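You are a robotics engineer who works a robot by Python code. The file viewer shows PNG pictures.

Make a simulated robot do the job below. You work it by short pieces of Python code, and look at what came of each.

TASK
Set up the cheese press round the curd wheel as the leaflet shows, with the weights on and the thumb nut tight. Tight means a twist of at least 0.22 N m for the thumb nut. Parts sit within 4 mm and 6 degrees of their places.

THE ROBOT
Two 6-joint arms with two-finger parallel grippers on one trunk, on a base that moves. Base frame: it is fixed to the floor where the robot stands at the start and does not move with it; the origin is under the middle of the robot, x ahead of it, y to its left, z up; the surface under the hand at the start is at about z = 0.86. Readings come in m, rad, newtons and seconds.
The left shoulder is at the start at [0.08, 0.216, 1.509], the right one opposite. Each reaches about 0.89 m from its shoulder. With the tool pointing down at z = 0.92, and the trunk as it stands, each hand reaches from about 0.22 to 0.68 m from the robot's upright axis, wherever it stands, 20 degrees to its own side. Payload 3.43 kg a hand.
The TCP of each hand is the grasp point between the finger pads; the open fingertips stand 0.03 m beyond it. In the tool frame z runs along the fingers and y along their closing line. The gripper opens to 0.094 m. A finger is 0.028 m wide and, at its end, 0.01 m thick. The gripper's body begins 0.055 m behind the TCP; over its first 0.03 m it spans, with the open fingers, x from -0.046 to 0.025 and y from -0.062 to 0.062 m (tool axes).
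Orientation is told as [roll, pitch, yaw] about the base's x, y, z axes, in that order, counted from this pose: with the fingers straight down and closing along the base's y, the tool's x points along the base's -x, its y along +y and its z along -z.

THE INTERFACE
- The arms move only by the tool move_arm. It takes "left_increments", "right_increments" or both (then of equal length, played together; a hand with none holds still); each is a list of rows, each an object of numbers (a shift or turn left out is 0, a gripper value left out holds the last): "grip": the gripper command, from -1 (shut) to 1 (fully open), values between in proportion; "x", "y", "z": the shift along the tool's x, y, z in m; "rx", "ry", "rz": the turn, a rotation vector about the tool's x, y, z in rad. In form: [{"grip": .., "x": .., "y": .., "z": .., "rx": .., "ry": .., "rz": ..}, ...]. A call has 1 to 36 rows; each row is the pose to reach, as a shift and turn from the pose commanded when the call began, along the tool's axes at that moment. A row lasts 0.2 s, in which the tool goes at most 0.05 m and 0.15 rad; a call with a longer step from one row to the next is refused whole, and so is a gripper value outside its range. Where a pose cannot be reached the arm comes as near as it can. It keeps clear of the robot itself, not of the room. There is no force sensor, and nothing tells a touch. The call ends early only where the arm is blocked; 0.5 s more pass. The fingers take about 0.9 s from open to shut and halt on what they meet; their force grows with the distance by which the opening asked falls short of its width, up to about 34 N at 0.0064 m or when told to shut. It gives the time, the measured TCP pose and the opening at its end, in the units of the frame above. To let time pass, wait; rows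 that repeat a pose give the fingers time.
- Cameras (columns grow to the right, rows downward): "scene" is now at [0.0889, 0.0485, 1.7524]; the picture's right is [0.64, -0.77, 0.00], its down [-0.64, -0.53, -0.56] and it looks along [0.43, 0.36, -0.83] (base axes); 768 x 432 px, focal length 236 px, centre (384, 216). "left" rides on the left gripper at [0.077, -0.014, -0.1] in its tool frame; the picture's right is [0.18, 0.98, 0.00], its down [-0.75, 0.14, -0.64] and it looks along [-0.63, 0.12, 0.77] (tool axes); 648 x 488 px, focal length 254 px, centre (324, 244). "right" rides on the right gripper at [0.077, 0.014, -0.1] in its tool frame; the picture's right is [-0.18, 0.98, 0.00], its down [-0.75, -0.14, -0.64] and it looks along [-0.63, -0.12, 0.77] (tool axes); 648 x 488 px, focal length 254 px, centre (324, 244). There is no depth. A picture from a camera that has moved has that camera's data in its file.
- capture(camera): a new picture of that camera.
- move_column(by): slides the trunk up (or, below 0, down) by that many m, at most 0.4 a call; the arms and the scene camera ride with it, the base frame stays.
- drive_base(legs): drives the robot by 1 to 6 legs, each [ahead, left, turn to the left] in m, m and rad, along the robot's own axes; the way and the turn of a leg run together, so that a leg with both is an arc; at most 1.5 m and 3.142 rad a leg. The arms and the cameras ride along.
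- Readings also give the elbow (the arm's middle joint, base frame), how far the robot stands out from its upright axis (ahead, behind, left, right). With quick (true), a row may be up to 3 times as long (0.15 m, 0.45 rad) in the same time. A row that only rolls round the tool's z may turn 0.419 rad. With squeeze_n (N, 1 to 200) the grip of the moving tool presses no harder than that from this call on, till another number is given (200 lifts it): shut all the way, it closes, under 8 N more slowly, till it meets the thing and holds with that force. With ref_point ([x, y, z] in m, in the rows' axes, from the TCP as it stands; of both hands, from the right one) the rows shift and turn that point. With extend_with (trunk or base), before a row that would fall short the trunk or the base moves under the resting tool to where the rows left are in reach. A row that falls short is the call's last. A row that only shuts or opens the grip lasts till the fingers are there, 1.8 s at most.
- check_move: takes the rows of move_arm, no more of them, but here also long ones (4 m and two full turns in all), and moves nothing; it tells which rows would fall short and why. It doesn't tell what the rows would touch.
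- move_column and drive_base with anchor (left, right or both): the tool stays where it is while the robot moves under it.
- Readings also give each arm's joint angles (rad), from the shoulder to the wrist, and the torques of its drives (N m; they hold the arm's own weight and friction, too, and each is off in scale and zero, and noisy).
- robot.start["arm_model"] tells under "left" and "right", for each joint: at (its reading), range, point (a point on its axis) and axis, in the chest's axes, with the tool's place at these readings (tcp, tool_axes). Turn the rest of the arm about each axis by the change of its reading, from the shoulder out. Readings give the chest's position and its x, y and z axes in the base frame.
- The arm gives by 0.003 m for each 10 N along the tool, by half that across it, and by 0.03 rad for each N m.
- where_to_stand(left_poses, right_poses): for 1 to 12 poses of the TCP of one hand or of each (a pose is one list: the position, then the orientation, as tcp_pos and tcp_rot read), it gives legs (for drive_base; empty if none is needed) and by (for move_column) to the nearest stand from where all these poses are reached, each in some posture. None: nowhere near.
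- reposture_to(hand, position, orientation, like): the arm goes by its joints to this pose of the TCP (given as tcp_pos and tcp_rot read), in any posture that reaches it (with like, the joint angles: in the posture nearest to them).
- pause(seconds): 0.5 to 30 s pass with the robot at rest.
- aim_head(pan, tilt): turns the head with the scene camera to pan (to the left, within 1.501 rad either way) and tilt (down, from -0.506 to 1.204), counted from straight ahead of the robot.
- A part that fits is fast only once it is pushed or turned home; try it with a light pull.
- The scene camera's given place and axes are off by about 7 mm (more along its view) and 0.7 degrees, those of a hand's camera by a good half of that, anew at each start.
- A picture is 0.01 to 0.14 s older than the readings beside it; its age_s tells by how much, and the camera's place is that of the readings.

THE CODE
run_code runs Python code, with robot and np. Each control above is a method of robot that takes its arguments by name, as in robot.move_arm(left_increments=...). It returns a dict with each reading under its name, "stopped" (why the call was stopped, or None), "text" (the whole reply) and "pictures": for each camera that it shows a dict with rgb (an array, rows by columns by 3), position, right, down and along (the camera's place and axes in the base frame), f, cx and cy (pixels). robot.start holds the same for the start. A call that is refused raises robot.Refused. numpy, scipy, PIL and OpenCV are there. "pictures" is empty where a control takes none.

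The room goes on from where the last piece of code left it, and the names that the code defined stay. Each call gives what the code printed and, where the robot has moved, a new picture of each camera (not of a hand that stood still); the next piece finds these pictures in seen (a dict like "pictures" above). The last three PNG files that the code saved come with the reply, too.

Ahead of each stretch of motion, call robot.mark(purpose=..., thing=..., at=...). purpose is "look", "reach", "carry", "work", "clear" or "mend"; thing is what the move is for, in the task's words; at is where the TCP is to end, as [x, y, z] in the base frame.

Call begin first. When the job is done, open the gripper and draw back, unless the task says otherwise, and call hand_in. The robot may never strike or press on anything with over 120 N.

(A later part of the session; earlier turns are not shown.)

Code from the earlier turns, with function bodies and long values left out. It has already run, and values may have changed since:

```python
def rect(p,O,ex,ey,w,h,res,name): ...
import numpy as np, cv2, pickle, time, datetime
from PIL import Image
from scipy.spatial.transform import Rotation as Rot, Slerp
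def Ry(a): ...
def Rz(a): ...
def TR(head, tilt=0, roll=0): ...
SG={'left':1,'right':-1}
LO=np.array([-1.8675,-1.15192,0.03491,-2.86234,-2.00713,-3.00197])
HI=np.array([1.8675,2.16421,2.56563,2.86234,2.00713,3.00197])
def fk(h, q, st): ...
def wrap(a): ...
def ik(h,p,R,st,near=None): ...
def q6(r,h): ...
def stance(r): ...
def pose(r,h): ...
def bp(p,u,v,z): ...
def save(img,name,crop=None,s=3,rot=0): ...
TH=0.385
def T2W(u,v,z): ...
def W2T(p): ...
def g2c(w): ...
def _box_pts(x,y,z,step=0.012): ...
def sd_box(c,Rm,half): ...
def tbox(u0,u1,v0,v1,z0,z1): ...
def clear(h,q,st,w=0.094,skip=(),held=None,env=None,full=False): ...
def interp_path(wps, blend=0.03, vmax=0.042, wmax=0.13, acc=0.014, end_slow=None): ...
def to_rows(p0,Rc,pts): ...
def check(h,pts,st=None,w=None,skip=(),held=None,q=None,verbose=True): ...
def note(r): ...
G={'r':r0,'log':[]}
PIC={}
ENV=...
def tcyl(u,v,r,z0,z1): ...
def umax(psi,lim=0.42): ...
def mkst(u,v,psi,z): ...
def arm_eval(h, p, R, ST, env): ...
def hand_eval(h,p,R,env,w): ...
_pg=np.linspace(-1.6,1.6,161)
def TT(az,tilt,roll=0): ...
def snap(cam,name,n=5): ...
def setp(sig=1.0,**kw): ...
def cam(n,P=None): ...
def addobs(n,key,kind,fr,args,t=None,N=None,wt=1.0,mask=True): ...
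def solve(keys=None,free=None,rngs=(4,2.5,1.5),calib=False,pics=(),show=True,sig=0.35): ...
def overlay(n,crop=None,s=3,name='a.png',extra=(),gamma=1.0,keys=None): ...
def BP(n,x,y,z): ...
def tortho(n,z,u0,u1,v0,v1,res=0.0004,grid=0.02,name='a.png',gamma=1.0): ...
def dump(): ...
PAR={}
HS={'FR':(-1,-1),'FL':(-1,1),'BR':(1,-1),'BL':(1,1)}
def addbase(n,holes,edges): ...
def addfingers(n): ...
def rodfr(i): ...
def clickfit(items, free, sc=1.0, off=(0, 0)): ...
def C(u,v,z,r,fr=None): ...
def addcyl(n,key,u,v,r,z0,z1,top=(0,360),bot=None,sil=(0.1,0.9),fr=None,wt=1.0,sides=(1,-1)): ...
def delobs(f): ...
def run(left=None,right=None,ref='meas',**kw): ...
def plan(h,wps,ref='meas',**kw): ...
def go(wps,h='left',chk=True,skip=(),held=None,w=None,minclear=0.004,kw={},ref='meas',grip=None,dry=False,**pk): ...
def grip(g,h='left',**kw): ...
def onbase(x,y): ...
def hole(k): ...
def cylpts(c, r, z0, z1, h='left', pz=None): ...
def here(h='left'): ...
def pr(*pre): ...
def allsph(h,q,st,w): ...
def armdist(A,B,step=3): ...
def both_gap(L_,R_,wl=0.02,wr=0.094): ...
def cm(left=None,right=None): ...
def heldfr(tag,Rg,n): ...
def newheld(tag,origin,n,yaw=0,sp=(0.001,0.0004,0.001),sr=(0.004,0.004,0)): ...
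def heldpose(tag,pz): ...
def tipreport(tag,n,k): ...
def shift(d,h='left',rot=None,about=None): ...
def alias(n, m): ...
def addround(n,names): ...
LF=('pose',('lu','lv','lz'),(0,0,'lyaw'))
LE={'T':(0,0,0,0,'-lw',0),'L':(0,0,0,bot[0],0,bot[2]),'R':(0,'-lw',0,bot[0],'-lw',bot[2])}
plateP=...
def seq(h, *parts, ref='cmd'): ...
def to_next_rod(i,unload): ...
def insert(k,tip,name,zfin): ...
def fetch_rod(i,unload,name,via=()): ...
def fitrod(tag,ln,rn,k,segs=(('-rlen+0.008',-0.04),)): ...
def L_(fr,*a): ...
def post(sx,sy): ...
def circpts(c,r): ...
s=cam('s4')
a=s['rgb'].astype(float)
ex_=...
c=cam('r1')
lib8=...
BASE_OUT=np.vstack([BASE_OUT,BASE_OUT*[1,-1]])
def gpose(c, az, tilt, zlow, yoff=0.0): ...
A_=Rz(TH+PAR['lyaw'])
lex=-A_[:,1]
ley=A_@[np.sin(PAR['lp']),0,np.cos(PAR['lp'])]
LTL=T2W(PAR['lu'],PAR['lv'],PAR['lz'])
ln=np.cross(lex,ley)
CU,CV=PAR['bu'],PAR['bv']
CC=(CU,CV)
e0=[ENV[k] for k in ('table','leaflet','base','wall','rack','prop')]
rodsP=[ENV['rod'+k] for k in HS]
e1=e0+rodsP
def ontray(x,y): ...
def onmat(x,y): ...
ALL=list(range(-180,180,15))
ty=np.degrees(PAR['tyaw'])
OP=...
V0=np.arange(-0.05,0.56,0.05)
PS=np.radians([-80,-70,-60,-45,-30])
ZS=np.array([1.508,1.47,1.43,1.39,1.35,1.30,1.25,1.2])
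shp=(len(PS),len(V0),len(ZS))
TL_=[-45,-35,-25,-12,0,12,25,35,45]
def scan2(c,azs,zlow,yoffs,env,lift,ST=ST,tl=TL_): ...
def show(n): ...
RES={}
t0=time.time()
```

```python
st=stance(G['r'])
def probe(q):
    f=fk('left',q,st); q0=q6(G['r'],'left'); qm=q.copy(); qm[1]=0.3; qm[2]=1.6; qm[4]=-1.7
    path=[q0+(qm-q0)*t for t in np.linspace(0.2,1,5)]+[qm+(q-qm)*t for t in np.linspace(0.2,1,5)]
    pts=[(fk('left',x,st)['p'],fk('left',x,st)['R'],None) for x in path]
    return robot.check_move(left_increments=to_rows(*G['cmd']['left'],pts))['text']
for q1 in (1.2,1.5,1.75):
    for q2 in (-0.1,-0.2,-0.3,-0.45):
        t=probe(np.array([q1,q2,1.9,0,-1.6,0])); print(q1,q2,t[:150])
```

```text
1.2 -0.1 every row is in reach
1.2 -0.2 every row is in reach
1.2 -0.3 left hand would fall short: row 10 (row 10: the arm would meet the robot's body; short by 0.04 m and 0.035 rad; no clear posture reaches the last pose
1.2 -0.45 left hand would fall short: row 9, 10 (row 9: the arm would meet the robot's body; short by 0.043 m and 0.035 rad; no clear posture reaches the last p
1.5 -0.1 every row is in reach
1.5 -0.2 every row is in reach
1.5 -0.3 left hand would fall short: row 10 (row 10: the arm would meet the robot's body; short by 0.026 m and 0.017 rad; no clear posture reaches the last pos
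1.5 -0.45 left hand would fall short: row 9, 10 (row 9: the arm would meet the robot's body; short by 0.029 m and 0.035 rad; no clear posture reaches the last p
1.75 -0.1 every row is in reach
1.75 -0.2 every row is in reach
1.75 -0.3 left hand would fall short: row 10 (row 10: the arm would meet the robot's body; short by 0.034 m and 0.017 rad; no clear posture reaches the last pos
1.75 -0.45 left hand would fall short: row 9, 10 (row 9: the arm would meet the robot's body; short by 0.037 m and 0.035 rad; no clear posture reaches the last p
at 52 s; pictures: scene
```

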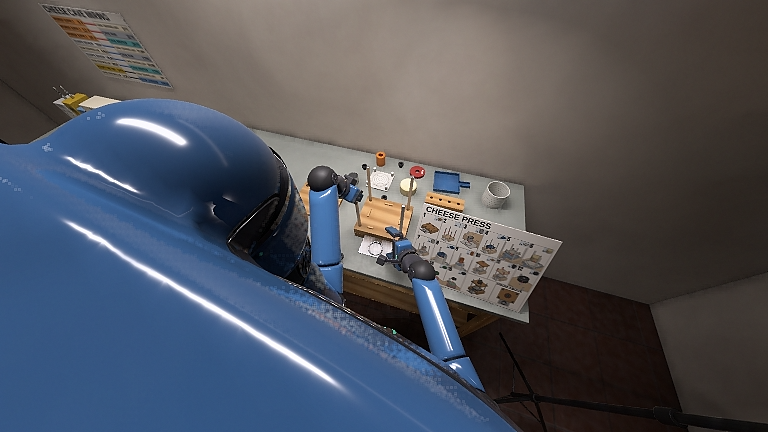

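```python
LO[1]=-0.22
lib9=r'''
LO[1]=-0.22
_BODY2=_box_pts((-0.046,0.025),(-0.062,0.062),(-0.085,-0.055),0.016)
def fastpts(h,q,st,w,held):
    f=fk(h,q,st); R=f['R']; p=f['p']; cy=-0.014*SG[h]; P5=f['W']-0.216*f['df']
    A=np.vstack([f['S']+np.linspace(0.4,0.93,7)[:,None]*(f['E']-f['S']),f['E']+np.linspace(0,0.8,5)[:,None]*(P5-f['E']),f['W']-np.linspace(0,0.216,12)[:,None]*f['df']])
    key=(h,round(w,3),id(held))
    if key not in _FP:
        F=np.vstack([_box_pts((-0.014,0.014),(0,0.011),(0,0.03),0.015),_box_pts((-0.014,0.014),(0,0.016),(-0.055,0),0.015)])+[0,w/2,0]
        gs=[np.array([[0,0,z] for z in np.linspace(-0.205,-0.125,5)]),_BODY2[_BODY2[:,1]>0],_BODY2[_BODY2[:,1]<=0],np.array([[0.086,cy,-0.111],[0.07,cy,-0.125],[0.055,cy,-0.14],[0.04,cy,-0.155]]),F,F*[1,-1,1]]+([held] if held is not None else [])
        rad=np.concatenate([[0.052]*7,[0.052,.05,.048,.046,.044],[0.04]*12,[0.045]*5,np.zeros(len(_BODY2)),[0.027,0.015,0.01,0.01],np.zeros(2*len(F)+(0 if held is None else len(held)))])
        _FP[key]=(np.vstack(gs),rad,np.cumsum([0,12,12]+[len(g) for g in gs])[:-1],held)
    T,rad,idx,_=_FP[key]
    return f,np.vstack([A,p+T@R.T]),rad,idx
_FP={}
def optpath(a,b,via=(),h='left',st=None,w=None,held=None,N=22,ds=0.03,ds_arm=0.035,up=None,upw=3.0,skip=(),env=None,iters=25,verbose=True,ends=(0.012,0.012)):
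    # a,b,via: (p,R) poses. gives a list of waypoints
    st=stance(G['r']) if st is None else st; w=G['r'][h+'_gripper_width'] if w is None else w; env=ENV if env is None else env
    fns=[fn for k,fn in env.items() if k not in skip]
    raw=interp_path([(x[0],x[1],None) for x in [a]+list(via)+[b]],blend=0.01,vmax=0.004,wmax=0.0125,acc=1)
    qs=[ik(h,a[0],a[1],st)[0]]
    for p,R,_ in raw:
        q,m=ik(h,p,R,st,qs[-1]); qs.append(qs[-1] if q is None else q)
    qs=np.array(qs); qs[-1]=ik(h,b[0],b[1],st)[0]; ii=np.linspace(0,len(qs)-1,N+2); Q=np.stack([np.interp(ii,np.arange(len(qs)),qs[:,j]) for j in range(6)],1)
    lo=LO.copy(); lo[0]=-1.0
    def local(q,i,act):
        f,X,rad,idx=fastpts(h,q,st,w,held); D=np.array([np.minimum.reduceat(fns[k](X)-rad,idx) for k in act]) if len(act) else np.zeros((0,len(idx)))
        t=np.full(len(idx),ds); t[:2]=ds_arm
        r=[np.maximum(0,t-D).ravel()*40,np.maximum(0,0.08-(q-lo))*20,np.maximum(0,0.08-(HI-q))*20,[max(0,0.42-q[2])*20,max(0,0.3+q[4])*10]]
        if up is not None: r.append(upw*(f['R']@up)[:2])
        return np.concatenate(r),np.concatenate([f['p'],f['W']*0.7,f['R'][:,0]*0.12,q*0.04]),D
    def total(Q,acts):
        L=[local(q,i,acts[i]) for i,q in enumerate(Q)]; Y=np.array([l[1] for l in L])
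        return sum((l[0]**2).sum() for l in L[1:-1])+(N*8)*(np.diff(Y,axis=0)**2).sum()+(N**3*0.08)*(np.diff(Y,2,axis=0)**2).sum(),L,Y
    lam=1.0; allk=list(range(len(fns)))
    for it in range(iters):
        c,L,Y=total(Q,[allk]*len(Q)); acts=[np.where(l[2].min(1)<0.06)[0] for l in L]; c,L,Y=total(Q,acts)
        H=np.zeros((6*N,6*N)); g=np.zeros(6*N); JY=np.zeros((N+2,Y.shape[1],6*N))
        for i in range(1,N+1):
            Jr=np.zeros((len(L[i][0]),6)); s=slice(6*i-6,6*i)
            for j in range(6):
                q=Q[i].copy(); q[j]+=2e-3; l=local(q,i,acts[i]); Jr[:,j]=(l[0]-L[i][0])/2e-3; JY[i,:,6*i-6+j]=(l[1]-L[i][1])/2e-3
            H[s,s]+=Jr.T@Jr; g[s]+=Jr.T@L[i][0]
        for o,wt in ((1,N*8),(2,N**3*0.08)):
            J=np.diff(JY,o,axis=0).reshape(-1,6*N); H+=wt*J.T@J; g+=wt*J.T@np.diff(Y,o,axis=0).ravel()
        for k in range(7):
            Q2=Q.copy(); Q2[1:-1]-=np.clip(np.linalg.solve(H+lam*np.eye(6*N),g),-0.12,0.12).reshape(N,6); c2=total(Q2,acts)[0]
            if c2<c: Q=Q2; lam=max(lam/3,0.01); break
            lam*=5
        else: break
        if c-c2<1e-3*c: break
    F=[fk(h,q,st) for q in Q]
    if verbose: print('optpath it',it,'cost %.2f'%c2,'len %.2f'%sum(np.linalg.norm(x['p']-y['p']) for x,y in zip(F[1:],F[:-1])))
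    return [(f['p'],f['R'],None) for f in F[1:-1]]+[(b[0],b[1],None)]
def up_of(R): return R.T@np.array([0,0,1.])
def lift(pz,d): return (pz[0]+[0,0,d],pz[1])
def backoff(pz,d): return (pz[0]-pz[1][:,2]*d,pz[1])
def showpath(pts,k=3):
    for p,R,g in pts[::k]+[pts[-1]]:
        z=W2T(R[:,2]); x=W2T(R[:,0]); print('   ',W2T(p).round(3),'lean %3.0f toward %4.0f, cam side %4.0f'%(np.degrees(np.arccos(-z[2])),np.degrees(np.arctan2(z[1],z[0])),np.degrees(np.arctan2(x[1],x[0]))))
'''
open('lib9.py','w').write(lib9); exec(lib9)
OP['tray_side']=(ontray(-0.01,0.061),[ty],0.867,[0],e1,onbase(-0.01,0.061),[1],0.925,0.03,e1)
V0=np.arange(-0.05,0.16,0.025); PS=np.radians([-80,-75,-70,-65,-60,-55,-50]); ZS=np.arange(1.508,1.24,-0.015)
ST=np.array([mkst(umax(ps,0.428),v,ps,z) for ps in PS for v in V0 for z in ZS]); shp=(len(PS),len(V0),len(ZS))
print(' '*14,' '.join('%7.3f'%v for v in V0))
for n in ('cup','tray_side','matFR','curd','hoop','follower'):
    o=OP[n]; RES[n]=(scan2(*o[:5],0.04,ST=ST),scan2(o[5],o[6],o[7],o[3],o[9],o[8],ST=ST)); show(n)
```

```text
-0.050  -0.025   0.000   0.025   0.050   0.075   0.100   0.125   0.150
cup        -80    .       .       .       .       .      p26     p27     p20     p13  
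cup        -75    .       .      p13     p23     p31     p27     p21     p14     p21  
cup        -70   p14     p13     p20     p29     p28     p22     p23     p53     p62  
cup        -65   p15     p23     p26     p28     p34     p47     p51     p62     p73  
cup        -60   p18     p19     p25     p37     p42     p46     p63     p75     p81  
cup        -55   p18     p29     p34     p38     p49     p59     p65     p77     p85  
cup        -50   p23     p25     p36     p41     p45     p67     p77     p86     p95  
tray_side  -80   p69     p73     p52     p57     p69     p69     p51     p66     p53  
tray_side  -75   p62     p62     p65     p50     p53     p62     p46    10/0     p51  
tray_side  -70   p63     p61     p62     p63    15/0    13/0    11/0     p36     p31  
tray_side  -65   p62     p45    18/0    15/0    13/0    11/0     p46     p40     p16  
tray_side  -60  20/0    18/0    16/0    13/0    11/0     p27     p21     p21     p18  
tray_side  -55  18/0    16/0    14/0    11/0     p33     p26     p25      .       .   
tray_side  -50  16/0    14/0    12/0     p39     p31     p11      .      p10      .   
matFR      -80   p18     p10      .      p22     p43     p45     p42     p49     p43  
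matFR      -75   p14     p21     p31     p39     p46     p45     p42     p38     p51  
matFR      -70   p30     p36     p42     p47     p50     p42     p42     p47     p41  
matFR      -65   p35     p40     p43     p44     p46     p42     p41     p39     p49  
matFR      -60  25/-12   p38     p38     p51     p45     p41     p41     p44     p39  
matFR      -55   p37     p42     p42     p49     p44     p40     p46     p43     p45  
matFR      -50   p40     p43     p46     p47     p43     p39     p39     p41     p39  
curd       -80   p55     p50     p46     p42     p41     p38     p39     p42     p44  
curd       -75   p36     p42     p46     p39     p37     p34    13/-12   p49     p44  
curd       -70   p42     p40    17/-12  20/-12  22/-12  22/-12  22/-12   p43     p47  
curd       -65  15/-12  17/-12  19/-12  24/-12  22/-12  28/-12  30/-12   p43    22/-12
curd       -60  32/25   28/25   22/-12  20/-12  28/-12  30/-12  27/-12  22/-12  25/-12
curd       -55  30/25   17/-12  26/-12  26/-12  28/-12  28/-12  24/-12  25/-12  29/-12
curd       -50  28/25   20/-12  30/-12  31/-12  31/-12  25/-12  24/-12  28/-12  33/-12
hoop       -80   p96     p96     p88     p103    p100    p97     p93     p84     p81  
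hoop       -75   p94     p93     p99     p93     p91     p84     p78     p70     p71  
hoop       -70  29/-12  29/-12   p93     p90     p84     p80     p73     p63     p60  
hoop       -65  29/-12   p87     p85     p84     p75     p68     p60     p51     p49  
hoop       -60  44/-12   p79     p75     p71     p68     p61     p54     p43     p36  
hoop       -55   p83     p78     p73    19/12    p61     p47     p44     p32     p22  
hoop       -50   p73     p73     p63     p50     p47     p43     p32     p24      .   
follower   -80   p39     p25     p39    19/25    p40     p23     p23     p27     p28  
follower   -75   p32     p19    23/25   22/25    p26     p26     p28     p30     p21  
follower   -70  12/-25  26/25   26/25    p30     p24     p33     p20     p24     p12  
follower   -65  23/25   26/25   24/25   23/25    p22     p22     p26     p15     p14  
follower   -60  18/-25  14/-25  19/25    p23     p20     p18     p14     p14      .   
follower   -55  16/-25  22/25   24/-12   p20     p18     p14     p14      .       .   
follower   -50  23/25   23/-12  20/-12   p16     p14     p12      .       .       .
at 52 s; pictures: none, as the robot has not moved
```

```python
V0=np.arange(0.0,0.46,0.05); DU=np.array([0,-0.04,-0.08,-0.12,-0.16]); ZS=np.arange(1.508,1.19,-0.02); psi=np.radians(-65)
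PS=DU; ST=np.array([mkst(umax(psi,0.428)+du,v,psi,z) for du in DU for v in V0 for z in ZS]); shp=(len(DU),len(V0),len(ZS))
def show2(n,only=None):
    a,b=RES[n]; A=a.reshape(*a.shape[:3],*shp).max((2,5)); B=b.reshape(*b.shape[:3],*shp).max((2,5))
    if only is not None: A=np.where(np.isin(TL_,only)[:,None,None,None],1,-1)*np.ones_like(A)
    S=np.minimum(A,B).max(1)
    for ip in range(len(DU)):
        print('%-10s%5.2f'%(n,DU[ip]),' '.join(('%3d/%-3d'%(S[:,ip,iv].max()*1000,TL_[np.argmax(S[:,ip,iv]-0.0003*np.abs(TL_))]) if S[:,ip,iv].max()>0.01 else '   .   ') for iv in range(len(V0))))
print(' '*15,' '.join('%7.3f'%v for v in V0))
for n,only in (('cup',None),('matFR',None),('curd',None),('spacer',None),('tray_side',[0]),('tray_sp',[0,12]),('hoop',[-12,0,12]),('follower',[-25,25])):
    o=OP[n]; RES[n]=(scan2(*o[:5],0.04,ST=ST),scan2(o[5],o[6],o[7],o[3],o[9],o[8],ST=ST)); show2(n,only)
```

```text
0.000   0.050   0.100   0.150   0.200   0.250   0.300   0.350   0.400   0.450
cup        0.00    .       .       .       .       .       .       .     68/35   91/-35 122/-35
cup       -0.04    .       .       .       .       .       .     52/-35  68/25  122/-35 122/-35
cup       -0.08    .       .       .       .       .     39/12   64/45   91/-35 115/-35 116/-35
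cup       -0.12    .       .     20/-35  24/-12  32/-12  52/-25  77/-25 102/-35 104/-35 108/-35
cup       -0.16    .     36/-45  56/-45  52/-35  61/-25  91/-35  93/-25 102/-35 102/-35 102/-35
matFR      0.00    .       .       .       .       .       .       .     16/-25  38/-45  60/-45
matFR     -0.04  29/-12    .       .       .       .     22/-12  16/-12  34/-35  60/-45  60/-45
matFR     -0.08  23/-12  32/-12  32/-12  32/-12  31/-12  29/-25  28/-25  38/-45  60/-45  60/-45
matFR     -0.12  26/-12  31/-12  32/-12  32/-12  29/-12  27/-25  38/-45  38/-45  60/-45  60/-45
matFR     -0.16  11/-12  20/-12  30/-12  32/-12  29/-25  30/-45  38/-45  38/-45  60/-45  60/-45
curd       0.00  19/-12  22/-12  30/-12  22/-12  20/0    37/-12  36/-12  26/-12  20/-12  32/-45
curd      -0.04  31/-25  32/25   36/-12  45/12   43/12   39/12   34/12   32/-12  25/-12  31/-45
curd      -0.08  17/-25  32/25   32/-12  39/12   40/12   37/12   33/-12  14/-12  14/-45  27/-45
curd      -0.12    .     21/25   32/25   35/-12  35/-12  34/-12  14/-12    .       .     20/-45
curd      -0.16    .     19/-35  28/25   32/-12  26/-12  24/25     .       .       .       .   
spacer     0.00    .       .       .       .       .       .     20/-25  50/25   51/12   51/12 
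spacer    -0.04  15/35   31/-25  22/-25    .     10/25   28/25   41/25   44/25   50/25   56/12 
spacer    -0.08    .     15/35   25/35   17/35     .     21/25   32/25   42/25   50/25   50/25 
spacer    -0.12    .       .     14/45   16/45     .     17/-45  32/-35  32/35   32/35   32/35 
spacer    -0.16    .       .       .       .       .       .     25/-45  32/-45  32/45   32/45 
tray_side  0.00  18/0    13/0      .       .       .       .       .       .       .       .   
tray_side -0.04  16/0    11/0      .       .       .       .       .       .       .       .   
tray_side -0.08  14/0    10/0      .       .       .       .       .       .       .       .   
tray_side -0.12  14/0    10/0      .       .       .       .       .       .       .       .   
tray_side -0.16  14/0    10/0      .       .       .       .       .       .       .       .   
tray_sp    0.00    .       .       .       .       .       .       .       .     34/12   34/12 
tray_sp   -0.04  34/0      .       .       .       .       .       .     34/0    34/12   34/12 
tray_sp   -0.08  34/0    34/0    34/0      .     34/0    34/0    34/0    34/0    34/0    34/12 
tray_sp   -0.12  34/0    34/0    34/0    34/0    34/0    34/0    34/0    34/0    34/0    34/0  
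tray_sp   -0.16  34/0    34/0    34/0    34/0    34/0    34/0    34/0    34/0    34/0    34/0  
hoop       0.00    .       .       .       .       .       .       .     49/-12  44/-12  40/-12
hoop      -0.04  19/12   19/12   29/-12  31/-12  31/-12  19/12   19/12   51/-12  47/-12  45/-12
hoop      -0.08  31/-12  31/-12  31/-12  31/-12  31/-12  29/-12  29/-12  51/-12  51/-12  49/-12
hoop      -0.12  44/-12  31/-12  31/-12  31/-12  31/-12  29/-12  51/-12  51/-12  51/-12  51/-12
hoop      -0.16  52/0    52/0    31/-12  31/-12  31/-12  51/-12  51/-12  51/-12  51/-12  52/0  
follower   0.00  24/25     .       .       .       .       .     24/25   34/25   34/25   34/25 
follower  -0.04  34/25   34/25   19/-25    .     22/25   22/25   34/25   34/25   34/25   34/25 
follower  -0.08  34/25   34/25   34/25   34/25   34/25   34/25   34/25   34/25   34/25   34/25 
follower  -0.12  34/25   34/25   34/25   34/25   34/25   34/25   34/25   34/25   34/25   34/25 
follower  -0.16  34/25   34/25   34/25   34/25   34/25   34/25   34/25   34/25   34/25   34/25
at 52 s; pictures: none, as the robot has not moved
```

```python
ENV['rack']=tbox(0.768,0.831,-0.143,0.03,0.86,0.907); ENV['cup']=tcyl(0.817,0.3945,0.025,0.86,0.903); ENV['spacer']=tcyl(0.983,0.307,0.0236,0.86,0.92); ENV['black']=tcyl(0.476,0.397,0.04,0.86,0.89)
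ENV['plate']=tbox(0.56,0.75,0.40,0.62,0.86,0.875); ENV['pin']=tcyl(0.657,0.51,0.01,0.86,0.96); ENV['mat']=tbox(0.805,0.923,0.21,0.33,0.86,0.891); ENV['red']=tcyl(0.973,0.107,0.039,0.86,0.875)
ENV['stand']=tbox(0.45,0.54,0.115,0.225,0.86,0.875)
def options(o,u0,v0,psi,zs=np.arange(1.508,1.19,-0.01),tl=TL_,top=4,same_z=False):
    ST_=np.array([mkst(u0,v0,np.radians(psi),z) for z in zs]); a=scan2(*o[:5],0.04,ST=ST_,tl=tl); b=scan2(o[5],o[6],o[7],o[3],o[9],o[8],ST=ST_,tl=tl)
    for i,t in enumerate(tl):
        for k,yo in enumerate(o[3]):
            def fmt(x,azs):
                m=x.max(1); js=[j for j in np.argsort(-m)[:top] if m[j]>0.01]
                return ' '.join('az%d:%d@%.2f'%(azs[j],m[j]*1000,zs[np.argmax(x[j]>=m[j]-0.002)]) for j in js)
            print('  tilt %3d yo %.3f pick %-62s | place %s'%(t,yo,fmt(a[i,k],o[1]),fmt(b[i,k],o[6])))
Mu,Mv,Mpsi=0.035,0.34,-80
for n in ('cup','matFR','curd'): print(n); options(OP[n],Mu,Mv,Mpsi,tl=[-35,-25,-12,0,12,25,35])
OP['matFL']=(onmat(-.047,.047),ALL,0.876,[0],e1,onbase(-.047,.047),ALL,0.937,0.03,e1); OP['matBR']=(onmat(.047,-.047),ALL,0.876,[0],e1,onbase(.047,-.047),ALL,0.937,0.03,e1)
for n in ('matFL','matBR','matBL'): print(n); options(OP[n],Mu,Mv,Mpsi,tl=[-25,-12,12,25,35])
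```

```text
cup
  tilt -35 yo 0.000 pick az105:112@1.45 az90:104@1.39 az120:103@1.49 az135:95@1.51      | place az-120:52@1.51 az-105:24@1.51
  tilt -25 yo 0.000 pick az120:116@1.51 az105:109@1.47 az90:101@1.43 az135:92@1.51      | place az-105:24@1.51
  tilt -12 yo 0.000 pick az120:103@1.51 az105:99@1.49 az90:95@1.47 az75:89@1.45         | place az0:32@1.51 az30:19@1.51 az-30:18@1.51 az-15:17@1.51
  tilt   0 yo 0.000 pick az-135:73@1.49 az-150:73@1.49 az-105:73@1.49 az-120:73@1.49    | place 
  tilt  12 yo 0.000 pick az-60:103@1.51 az-75:99@1.49 az-90:95@1.47 az-105:89@1.45      | place az-180:37@1.51 az165:28@1.51 az-165:27@1.51
  tilt  25 yo 0.000 pick az-75:109@1.47 az-60:102@1.51 az-90:101@1.43 az-105:91@1.39    | place 
  tilt  35 yo 0.000 pick az-75:112@1.45 az-90:104@1.39 az-60:87@1.49 az-15:79@1.51      | place az60:21@1.51
matFR
  tilt -35 yo 0.000 pick az90:35@1.46 az105:34@1.51 az75:30@1.41 az120:20@1.51          | place az135:27@1.32
  tilt -25 yo 0.000 pick az-90:29@1.45 az-120:28@1.51 az-75:26@1.41 az-105:26@1.48      | place az135:29@1.40 az120:20@1.44
  tilt -12 yo 0.000 pick az-105:16@1.50 az-90:13@1.48 az-120:11@1.51                    | place az105:32@1.51
  tilt   0 yo 0.000 pick                                                                | place 
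  tilt  12 yo 0.000 pick az75:16@1.50 az90:13@1.48 az60:11@1.51                         | place 
  tilt  25 yo 0.000 pick az90:29@1.45 az60:28@1.51 az105:26@1.41 az75:26@1.48           | place 
  tilt  35 yo 0.000 pick az-90:35@1.46 az-75:34@1.51 az-105:30@1.41 az-60:20@1.51       | place az-45:21@1.32
curd
  tilt -35 yo 0.000 pick                                                                | place az-180:32@1.38
  tilt -25 yo 0.000 pick                                                                | place az-180:32@1.51
  tilt -12 yo 0.000 pick az150:40@1.49 az135:31@1.48 az120:25@1.47 az-180:22@1.49       | place az-120:37@1.51 az-150:36@1.51 az-105:35@1.51 az-135:34@1.51
  tilt   0 yo 0.000 pick az-180:32@1.41 az-165:32@1.41 az-150:32@1.41 az-135:32@1.41    | place az-180:24@1.51 az-165:24@1.51 az-90:24@1.51 az-105:24@1.51
  tilt  12 yo 0.000 pick az-30:40@1.49 az-15:31@1.49 az-45:31@1.48 az-60:25@1.47        | place az15:45@1.51 az0:38@1.51 az75:34@1.51 az-15:31@1.51
  tilt  25 yo 0.000 pick az-15:12@1.51                                                  | place az0:32@1.51 az15:30@1.51 az-15:28@1.49
  tilt  35 yo 0.000 pick                                                                | place az0:32@1.38
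matFL
  tilt -25 yo 0.000 pick az105:79@1.50 az75:74@1.43 az90:72@1.46 az120:62@1.51          | place 
  tilt -12 yo 0.000 pick az105:51@1.51 az90:50@1.49 az75:47@1.47 az120:44@1.51          | place 
  tilt  12 yo 0.000 pick az-75:51@1.51 az-90:50@1.49 az-105:47@1.47 az-60:44@1.51       | place 
  tilt  25 yo 0.000 pick az-75:79@1.50 az-105:74@1.43 az-90:72@1.46 az-60:62@1.51       | place 
  tilt  35 yo 0.000 pick az-75:84@1.48 az-90:77@1.43 az-60:75@1.51 az-105:68@1.38       | place az45:19@1.41
matBR
  tilt -25 yo 0.000 pick az-120:18@1.37 az-135:16@1.41                                  | place 
  tilt -12 yo 0.000 pick                                                                | place 
  tilt  12 yo 0.000 pick                                                                | place 
  tilt  25 yo 0.000 pick az60:18@1.37 az45:16@1.41                                      | place az-15:25@1.51 az-30:24@1.51
  tilt  35 yo 0.000 pick az-75:23@1.36 az-60:19@1.42 az45:13@1.42 az-90:10@1.27         | place az-15:29@1.51 az-30:16@1.51
matBL
  tilt -25 yo 0.000 pick az120:59@1.39 az135:55@1.43 az105:47@1.33 az150:44@1.46        | place 
  tilt -12 yo 0.000 pick az120:34@1.36 az105:34@1.33 az135:29@1.38 az150:25@1.40        | place 
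  tilt  12 yo 0.000 pick az-60:34@1.36 az-75:34@1.33 az-45:29@1.38 az-30:25@1.40        | place 
  tilt  25 yo 0.000 pick az-60:59@1.39 az-45:55@1.43 az-75:47@1.33 az-30:44@1.46        | place az60:34@1.51 az30:24@1.51 az75:19@1.51 az45:19@1.51
  tilt  35 yo 0.000 pick az-60:62@1.39 az-45:60@1.44 az-30:57@1.48 az-75:57@1.32        | place az30:25@1.51 az15:23@1.51
at 52 s; pictures: none, as the robot has not moved
```

```python
DG={'FR':-135,'FL':135,'BR':-45,'BL':45}; RELS=list(range(-180,180,15)); tl=[-35,-25,-12,0,12,25,35]; zs=np.arange(1.508,1.25,-0.01); my=np.degrees(PAR['myaw'])
def matsearch(u0,v0,psi,top=5):
    ST_=np.array([mkst(u0,v0,np.radians(psi),z) for z in zs]); Pk={};Pl={}
    for k,s in HS.items():
        Pk[k]=scan2(onmat(s[0]*.047,s[1]*.047),[DG[k]+r+my for r in RELS],0.876,[0],e1+[ENV['curd'],ENV['spacer']],0.04,ST=ST_,tl=tl)[:,0]
        Pl[k]=scan2(onbase(s[0]*.047,s[1]*.047),[DG[k]+r+1 for r in RELS],0.937,[0],e1,0.03,ST=ST_,tl=tl)[:,0]
    out=[]
    for i,t in enumerate(tl):
        for j,r in enumerate(RELS):
            a=max((Pk[k][i,j].max(),k,zs[Pk[k][i,j].argmax()]) for k in HS); b=max((Pl[k][i,j].max(),k,zs[Pl[k][i,j].argmax()]) for k in HS)
            out.append((round(min(a[0],b[0]),3),'tilt %d rel %d pick %s az %d %.3f@%.2f place %s az %d %.3f@%.2f'%(t,r,a[1],wrap(np.radians(DG[a[1]]+r))*57.3,a[0],a[2],b[1],wrap(np.radians(DG[b[1]]+r))*57.3,b[0],b[2])))
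    out.sort(reverse=True); print(u0,v0,psi,*[o[1] for o in out[:top]],sep='\n   ')
for u0,v0 in ((0.035,0.34),(0.0,0.30),(0.0,0.34),(0.02,0.27)):
    matsearch(u0,v0,-80); options(OP['cup'],u0,v0,-80,tl=[0,12,25],top=3); options(OP['curd'],u0,v0,-80,tl=[0,12,25],top=3)
```

```text
0.035
   0.34
   -80
   tilt 35 rel 30 pick FR az -105 0.026@1.40 place BR az -15 0.027@1.51
   tilt 35 rel -90 pick BL az -45 0.068@1.44 place FL az 45 0.021@1.42
   tilt 35 rel -30 pick BR az -75 0.021@1.35 place BL az 15 0.025@1.51
   tilt 35 rel -15 pick BR az -60 0.020@1.41 place BL az 30 0.024@1.51
   tilt -12 rel -120 pick FL az 15 0.020@1.42 place FR az 105 0.031@1.51
  tilt   0 yo 0.000 pick az-135:73@1.49 az-150:73@1.49 az-105:73@1.49                   | place 
  tilt  12 yo 0.000 pick az-60:103@1.51 az-75:99@1.49 az-90:95@1.47                     | place az-180:37@1.51 az165:28@1.51 az-165:27@1.51
  tilt  25 yo 0.000 pick az-75:109@1.47 az-60:102@1.51 az-90:101@1.43                   | place 
  tilt   0 yo 0.000 pick az-180:32@1.41 az-165:32@1.41 az-150:32@1.41                   | place az-180:24@1.51 az-165:24@1.51 az-90:24@1.51
  tilt  12 yo 0.000 pick az-30:40@1.49 az-15:31@1.49 az-45:31@1.48                      | place az15:45@1.51 az0:38@1.51 az75:34@1.51
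  tilt  25 yo 0.000 pick az-15:12@1.51                                                  | place az0:32@1.51 az15:30@1.51 az-15:28@1.49
0.0
   0.3
   -80
   tilt -35 rel -90 pick BR az -135 0.024@1.39 place FR az 135 0.029@1.36
   tilt 35 rel -90 pick BL az -45 0.035@1.36 place FL az 45 0.021@1.48
   tilt 35 rel 90 pick BR az 45 0.024@1.39 place FR az -45 0.020@1.36
   tilt -25 rel -105 pick BR az -150 0.013@1.40 place FR az 120 0.022@1.51
   tilt -25 rel -90 pick BR az -135 0.009@1.36 place FR az 135 0.028@1.49
  tilt   0 yo 0.000 pick az165:43@1.41 az-180:43@1.41 az-135:43@1.41                    | place 
  tilt  12 yo 0.000 pick az-30:67@1.47 az-45:65@1.45 az-60:65@1.43                      | place az-180:39@1.51 az-165:29@1.51 az75:23@1.44
  tilt  25 yo 0.000 pick az-60:90@1.44 az-75:81@1.39 az-30:75@1.50                      | place 
  tilt   0 yo 0.000 pick az-180:21@1.36 az-165:21@1.36 az-150:21@1.36                   | place az-180:35@1.51 az-165:35@1.51 az-90:35@1.51
  tilt  12 yo 0.000 pick az-45:38@1.44 az-30:33@1.45 az-60:27@1.42                      | place az15:48@1.51 az0:45@1.51 az-15:37@1.51
  tilt  25 yo 0.000 pick az-30:28@1.50 az-15:24@1.51 az-45:13@1.49                      | place az0:32@1.51 az15:30@1.51 az-15:28@1.51
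0.0
   0.34
   -80
   tilt 35 rel -90 pick BL az -45 0.050@1.37 place FL az 45 0.021@1.51
   tilt -12 rel -120 pick FL az 15 0.016@1.34 place FR az 105 0.031@1.51
   tilt 35 rel 30 pick FR az -105 0.014@1.33 place BR az -15 0.027@1.51
   tilt 35 rel 90 pick FR az -45 0.011@1.51 place FR az -45 0.020@1.39
   tilt 35 rel -15 pick BR az -60 0.009@1.34 place BL az 30 0.024@1.51
  tilt   0 yo 0.000 pick az165:65@1.43 az-135:65@1.43 az-105:65@1.43                    | place az-180:57@1.51 az-75:57@1.51 az-90:57@1.51
  tilt  12 yo 0.000 pick az-30:88@1.49 az-45:85@1.47 az-15:84@1.50                      | place az60:48@1.51 az-180:38@1.51 az-165:28@1.51
  tilt  25 yo 0.000 pick az-75:105@1.42 az-60:102@1.46 az-90:95@1.37                    | place az60:40@1.51
  tilt   0 yo 0.000 pick                                                                | place az-180:28@1.51 az-165:28@1.51 az-90:28@1.51
  tilt  12 yo 0.000 pick az-15:26@1.43 az-30:25@1.43 az-60:20@1.41                      | place az15:47@1.51 az0:40@1.51 az90:37@1.51
  tilt  25 yo 0.000 pick az-15:27@1.50 az-30:17@1.49                                    | place az0:32@1.51 az15:30@1.51 az-15:28@1.51
0.02
   0.27
   -80
   tilt -25 rel -90 pick BR az -135 0.033@1.41 place FR az 135 0.028@1.39
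   tilt -25 rel -105 pick BR az -150 0.024@1.44 place FR az 120 0.022@1.44
   tilt 35 rel -90 pick BL az -45 0.023@1.38 place FL az 45 0.021@1.36
   tilt 35 rel 90 pick BR az 45 0.020@1.26 place FR az -45 0.020@1.32
   tilt -35 rel -90 pick BR az -135 0.020@1.26 place FR az 135 0.029@1.32
  tilt   0 yo 0.000 pick az165:49@1.44 az-180:49@1.44 az-135:49@1.44                    | place 
  tilt  12 yo 0.000 pick az-30:67@1.49 az-45:63@1.47 az-15:62@1.50                      | place az-180:39@1.51 az-165:29@1.51 az150:18@1.51
  tilt  25 yo 0.000 pick az-30:70@1.51 az-15:49@1.51 az-105:47@1.30                     | place 
  tilt   0 yo 0.000 pick az-165:19@1.42 az-150:19@1.42 az-135:19@1.42                   | place az-90:39@1.51 az-105:39@1.51 az-30:39@1.51
  tilt  12 yo 0.000 pick az-45:39@1.48 az-60:38@1.46 az-75:35@1.45                      | place az0:48@1.51 az15:48@1.51 az-15:40@1.51
  tilt  25 yo 0.000 pick az-30:27@1.51 az-15:22@1.51 az-45:17@1.51                      | place az0:32@1.48 az15:30@1.51 az-15:28@1.48
at 52 s; pictures: none, as the robot has not moved
```

```python
def rebase(pz,st_from,st_to):
    Q=Rz(st_to[2]-st_from[2]); return np.array([st_to[0],st_to[1],st_to[3]])+Q@(pz[0]-np.array([st_from[0],st_from[1],st_from[3]])),Q@pz[1]
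stM=mkst(0.01,0.34,np.radians(-80),1.508); st=stance(G['r'])
pre=(T2W(0.775,0.405,1.05),TT(-10,12)); print(ik('left',*pre,stM))
sw=rebase(pre,stM,st); print(W2T(sw[0]))
pc,Rc=G['cmd']['left']; pu=pc+[0,0,0.005]; back=pu-Rc[:,2]*0.03+[0,0,0.025]
ptsL=seq('left',('m',[(pu,Rc,None)],dict(vmax=0.012,acc=0.02)),('g',g2c(0.03)),('m',[(back,Rc,None),(T2W(0.50,0.38,1.13),TT(10,24),g2c(0.075)),(sw[0],sw[1],None)],dict(blend=0.04)))
check('left',ptsL,w=0.03)
park=(np.array([0.36,-0.17,1.0]),TR(-0.1,0.25,-0.5)); print(ik('right',*park,st))
pR,RR_=G['cmd']['right']
ptsR=plan('right',[(pR+T2W(-0.06,-0.03,0.01),RR_,None),(*park,None)],blend=0.05); check('right',ptsR); print(both_gap(ptsL,ptsR)); cm(ptsL,ptsR)
```

```text
(array([ 1.6207,  0.4598,  1.3859,  0.0811, -1.6521, -0.3846]), np.float64(0.24675798124516435))
[0.3501 0.6818 1.0506]
left rows 17 joint margin (0.149, 6, array([ 0.996 ,  0.0464,  2.2073,  0.2167, -1.8581, -0.3941])) max dq (0.12, 14) 
  clear [(0.007, 'fing', 'rodFL', 3), (0.0445, 'body', 'rodFL', 0), (0.0692, 'wrist', 'rodFL', 0), (0.0984, 'fing', 'rodBL', 0), (0.1063, 'cam', 'rodFL', 0)]
(array([-0.2228, -0.3239,  2.1525, -0.0785, -1.591 ,  0.8117]), np.float64(-0.10390431760934113))
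right rows 13 joint margin (-0.104, 12, array([-0.2228, -0.3239,  2.1525, -0.0785, -1.591 ,  0.8117])) max dq (0.15, 2) 
  clear [(0.0357, 'fing', 'rodFR', 0), (0.0407, 'body', 'leaflet', 0), (0.0428, 'fing', 'leaflet', 0), (0.0527, 'fing', 'stand', 0), (0.0615, 'fing', 'table', 0)]
(np.float64(0.097), 1)
every row is in reach
at 52 s; pictures: scene
```

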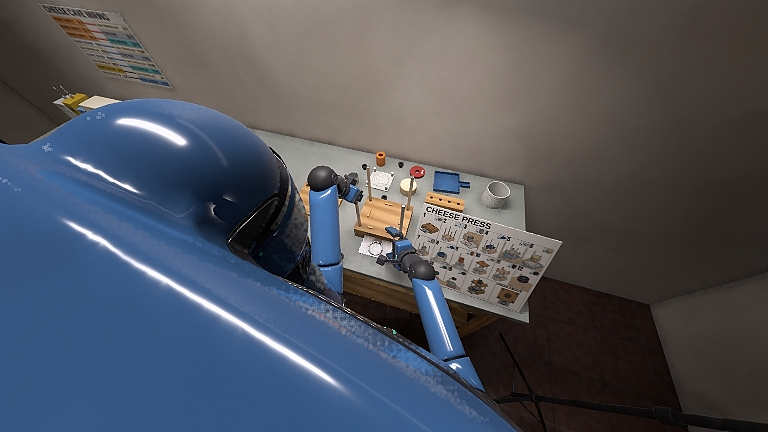

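```python
park=(np.array([0.40,-0.17,0.99]),TR(-0.1,0.15,-0.5)); print(ik('right',*park,st))
ptsR=plan('right',[(pR+T2W(-0.06,-0.03,0.01),RR_,None),(*park,None)],blend=0.05); mg=check('right',ptsR); assert mg[1]>0.025
robot.mark(purpose='reach',thing='cup',at=T2W(0.81,0.395,0.91).tolist())
r=run(left=ptsL,right=ptsR); print(r['stands out'])
snap('left','l15'); snap('scene','s5'); snap('right','r11'); save(PIC['l15'],'a.png',(0,0,648,380),2.5)
```

```text
(array([-0.1713, -0.1607,  1.9969, -0.0403, -1.6914,  0.7633]), np.float64(0.059284003838339455))
right rows 13 joint margin (0.041, 8, array([-0.405 , -0.179 ,  1.9876,  0.1589, -1.4998,  1.0311])) max dq (0.15, 3) 
  clear [(0.0357, 'fing', 'rodFR', 0), (0.0408, 'body', 'leaflet', 0), (0.0428, 'fing', 'leaflet', 0), (0.0527, 'fing', 'stand', 0), (0.0596, 'fing', 'prop', 4)]
left T [0.3481 0.6823 1.0519] vs aim mm [-1.9  0.5  1.3] vs cmd [-1.9  0.5  1.3] rot mrad [-5.  -3.4 -1.8] w 0.0746 chest z 1.508 t 56.0
right T [ 0.3086 -0.3073  0.9921] vs aim mm [1.7 0.5 2.1] vs cmd [1.7 0.5 2.1] rot mrad [0.8 3.3 1.5] w 0.0937 chest z 1.508 t 56.0
[0.447, 0.332, 0.799, 0.307]
at 56 s; pictures: scene, right, left, a.png
```

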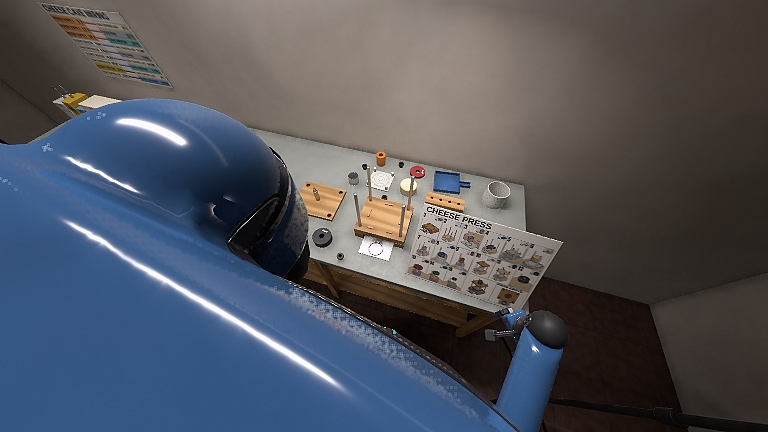

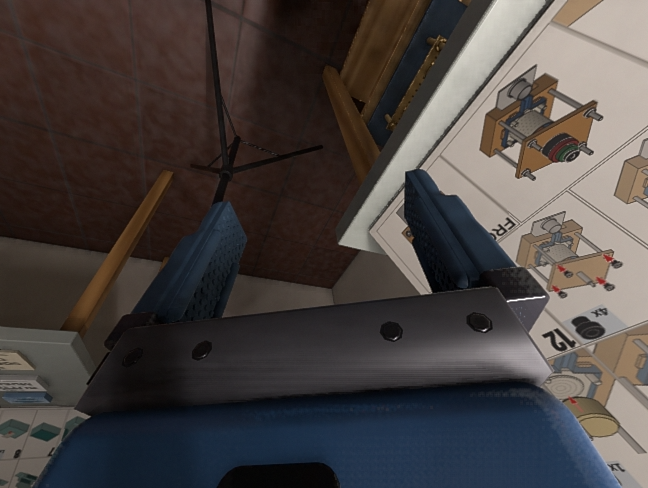

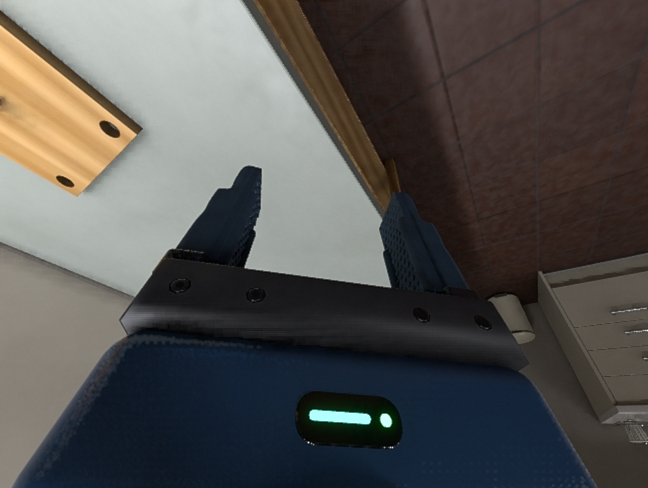

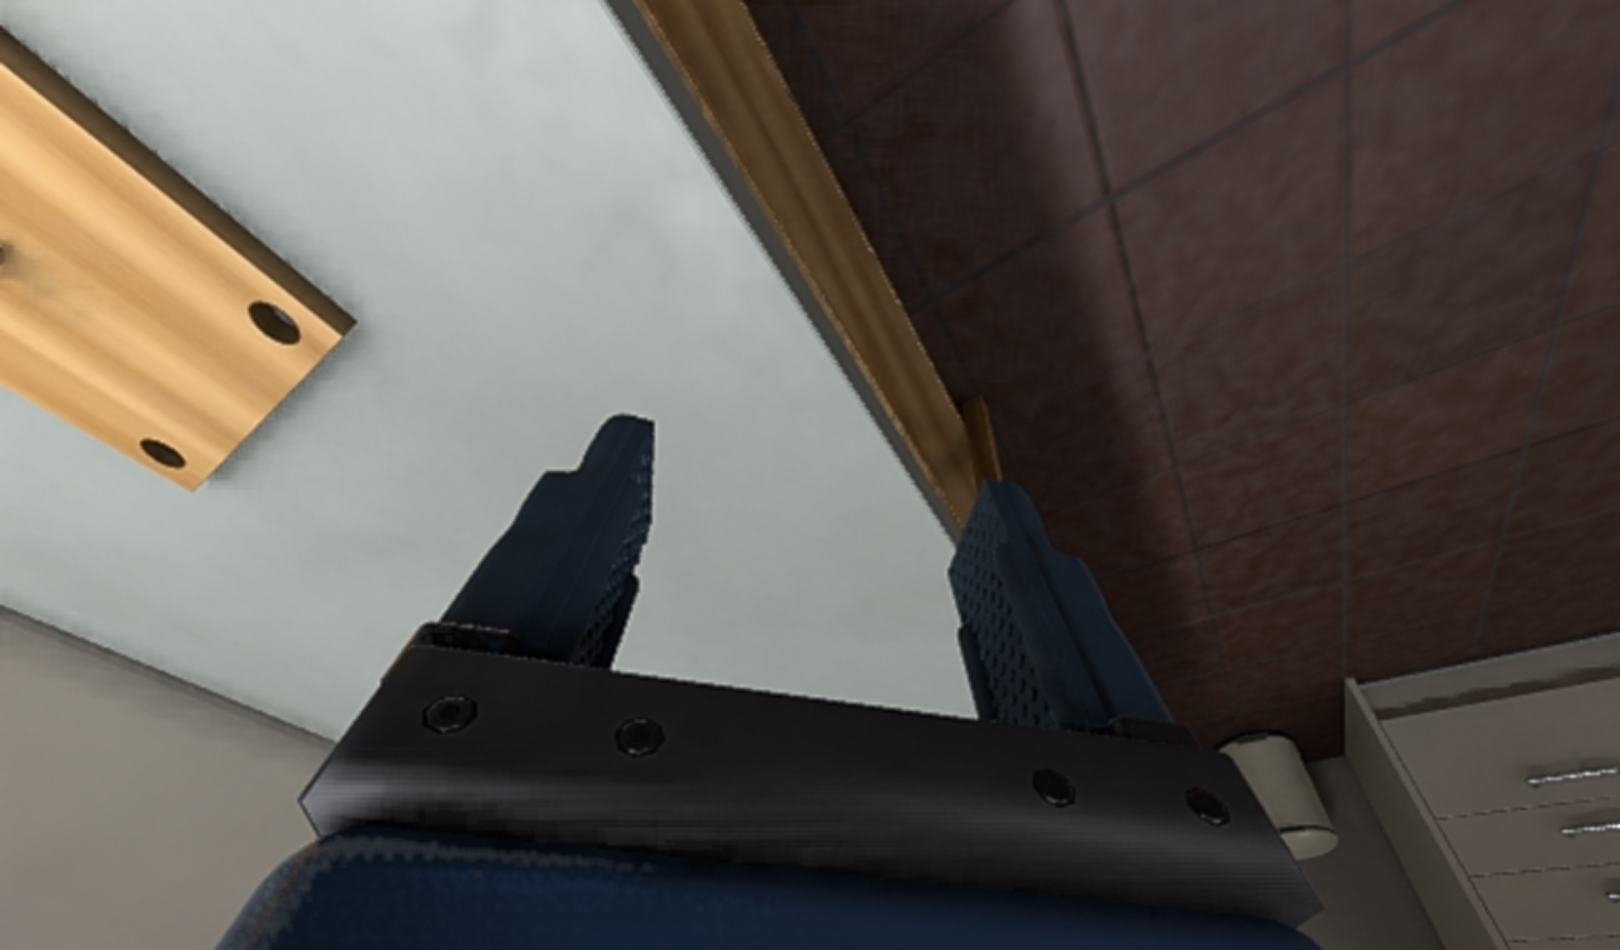

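```python
setp(0.05,shu=0.45,shz=0.22); SF=(0.0,0.0,0.012)
ln_=('line',SF,('shu',-0.4,'shz','shu',1.2,'shz'))
clickfit([('l15',ln_,[(745/2.5,2/2.5),(962/2.5,412/2.5)]),('s1',ln_,[(338.4,289),(458,327)]),('r11',ln_,[(372,0),(340,68)])],['shu','shz'])
print('legs',BP('l15',984/2.5,397/2.5,0),BP('r11',323,72,0),'bushing',BP('s5',340.3,256,0.875),'black',BP('s5',322,236,0.888))
print('tripod',BP('r11',322,147,0),BP('r11',192,166,0),'other table leg',BP('r11',168,172,0))
a=rect(cam('r11'),LTL+lex*0.2-ley*0.305,lex,ley,0.2,0.18,0.00018,None); Image.fromarray(a).save('a.png')
overlay('r11',(280,0,520,200),3,'b.png',extra=[ln_],gamma=0.6);
```

```text
{'shu': 0.4673, 'shz': 0.1851} max res 2.5
legs [0.428  1.3615 0.    ] [ 0.453  -0.4045  0.    ] bushing [0.4217 0.293  0.875 ] black [0.4762 0.3971 0.888 ]
tripod [ 0.5604 -0.6629  0.    ] [ 0.0546 -0.9511  0.    ] other table leg [-0.0393 -1.0178  0.    ]
at 56 s; pictures: a.png, b.png
```

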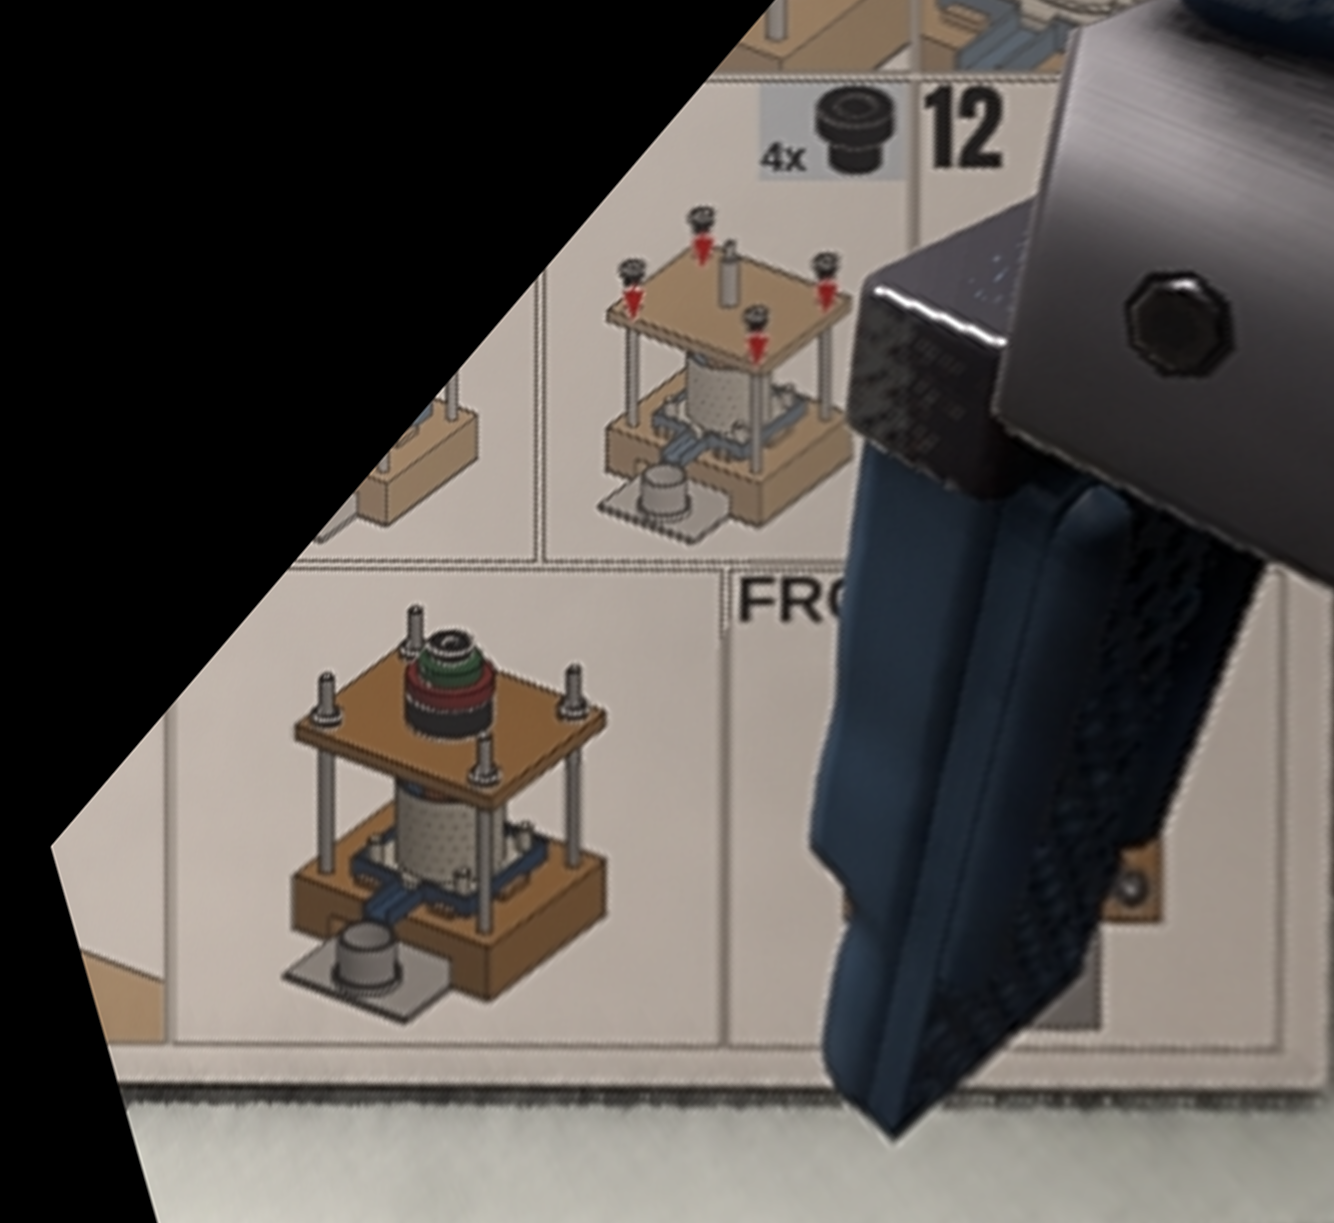

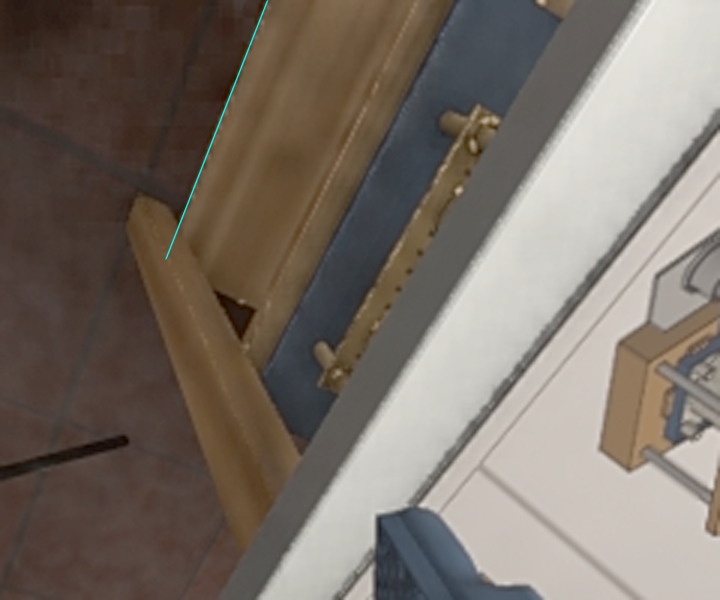

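```python
lib10=r'''
def tst(st=None):
    st=stance(G['r']) if st is None else st; t=W2T([st[0],st[1],0]); return np.array([t[0],t[1],np.degrees(wrap(st[2]-TH)),st[3]])
def rebase(pz,st_from,st_to):
    Q=Rz(st_to[2]-st_from[2]); return np.array([st_to[0],st_to[1],st_to[3]])+Q@(pz[0]-np.array([st_from[0],st_from[1],st_from[3]])),Q@pz[1]
def legto(st0,st1):
    th=wrap(st1[2]-st0[2]); d=Rz(-st0[2])[:2,:2]@(st1[:2]-st0[:2])
    V=np.eye(2) if abs(th)<1e-5 else np.array([[np.sin(th),-(1-np.cos(th))],[1-np.cos(th),np.sin(th)]])/th
    v=np.linalg.solve(V,d); return [float(v[0]),float(v[1]),float(th)]
def along(st0,leg,t):
    th=leg[2]*t; V=np.eye(2) if abs(th)<1e-5 else np.array([[np.sin(th),-(1-np.cos(th))],[1-np.cos(th),np.sin(th)]])/th
    d=Rz(st0[2])[:2,:2]@V@(np.array(leg[:2])*t); return np.array([st0[0]+d[0],st0[1]+d[1],st0[2]+th,st0[3]])
def basegap(st):
    O=np.vstack([BASE_OUT[:9],BASE_OUT[9:][::-1]]); O=np.vstack([a+(b-a)*t for a,b in zip(O[:-1],O[1:]) for t in np.linspace(0,1,8)])
    X=W2T(np.c_[O,0*O[:,0]]@Rz(st[2]).T+[st[0],st[1],0])
    leg=min(tbox(0.444-0.012*v,0.5,v-0.03,v+0.03,-1,1)(X@Rz(TH).T).min() for v in (-0.39,0.48))
    return round(min((0.465-0.012*X[:,1]-X[:,0]).min(),leg,np.hypot(X[:,0]-0.058,X[:,1]+0.371).min()-0.01),3)
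def drivecheck(st1,st0=None,q=None,held=None,skip=(),w=None):
    st0=stance(G['r']) if st0 is None else st0; leg=legto(st0,st1); q=q6(G['r'],'left') if q is None else q; out=[]; w=G['r']['left_gripper_width'] if w is None else w
    for t in np.linspace(0,1,25):
        s=along(st0,leg,t); s[3]=st0[3]+t*(st1[3]-st0[3]); out.append((clear('left',q,s,w,skip,held)+(round(t,2),),clear('right',q6(G['r'],'right'),s),basegap(s)))
    print('leg',np.round(leg,3),'left',min(o[0] for o in out),'right',min(o[1] for o in out),'base',min(o[2] for o in out)); return leg,min(o[0][0] for o in out),min(o[2] for o in out)
def _ride(st0,anchor=None):
    st1=stance(G['r'])
    for h in ('left','right'):
        if h!=anchor: G['cmd'][h]=rebase(G['cmd'][h],st0,st1)
    p,R=pose(G['r'],'left'); pc,Rc=G['cmd']['left']
    print('stance',tst(),'left T',W2T(p),'vs cmd',np.round(W2T(p-pc)*1000,1),np.round(Rot.from_matrix(R@Rc.T).as_rotvec()*1000,1),'t',G['r']['t'])
def drive(legs,**kw):
    st0=stance(G['r']); r=note(robot.drive_base(legs=legs,**kw)); _ride(st0,kw.get('anchor')); return r
def column(z,**kw):
    st0=stance(G['r']); r=note(robot.move_column(by=float(z-st0[3]),**kw)); _ride(st0,kw.get('anchor')); return r
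'''
open('lib10.py','w').write(lib10); exec(lib10)
ENV['bush4']=tcyl(0.422,0.293,0.014,0.86,0.882); ENV['tripod']=tcyl(0.226,-0.655,0.04,0,2)
leg,cl,bg=drivecheck(stM); assert cl>0.03 and bg>0.02
r=drive([leg]); print(r['robot x, y, heading'],r['chest position'])
snap('left','l16'); save(PIC['l16'],'a.png',(0,0,648,340),2.8)
```

```text
leg [-0.27   0.231 -1.011] left (0.0604, 'fing', 'pin', np.float64(0.62)) right (0.0935, 'fing', 'leaflet') base 0.044
stance [  0.0081   0.3377 -79.4097   1.5091] left T [0.7705 0.4134 1.0534] vs cmd [-0.3  2.1  1.7] [ 2.9 -4.  -1.1] t 59.2
[-0.1178, 0.3173, -1.002] [-0.1193, 0.316, 1.5091]
at 59 s; pictures: scene, right, left, a.png
```

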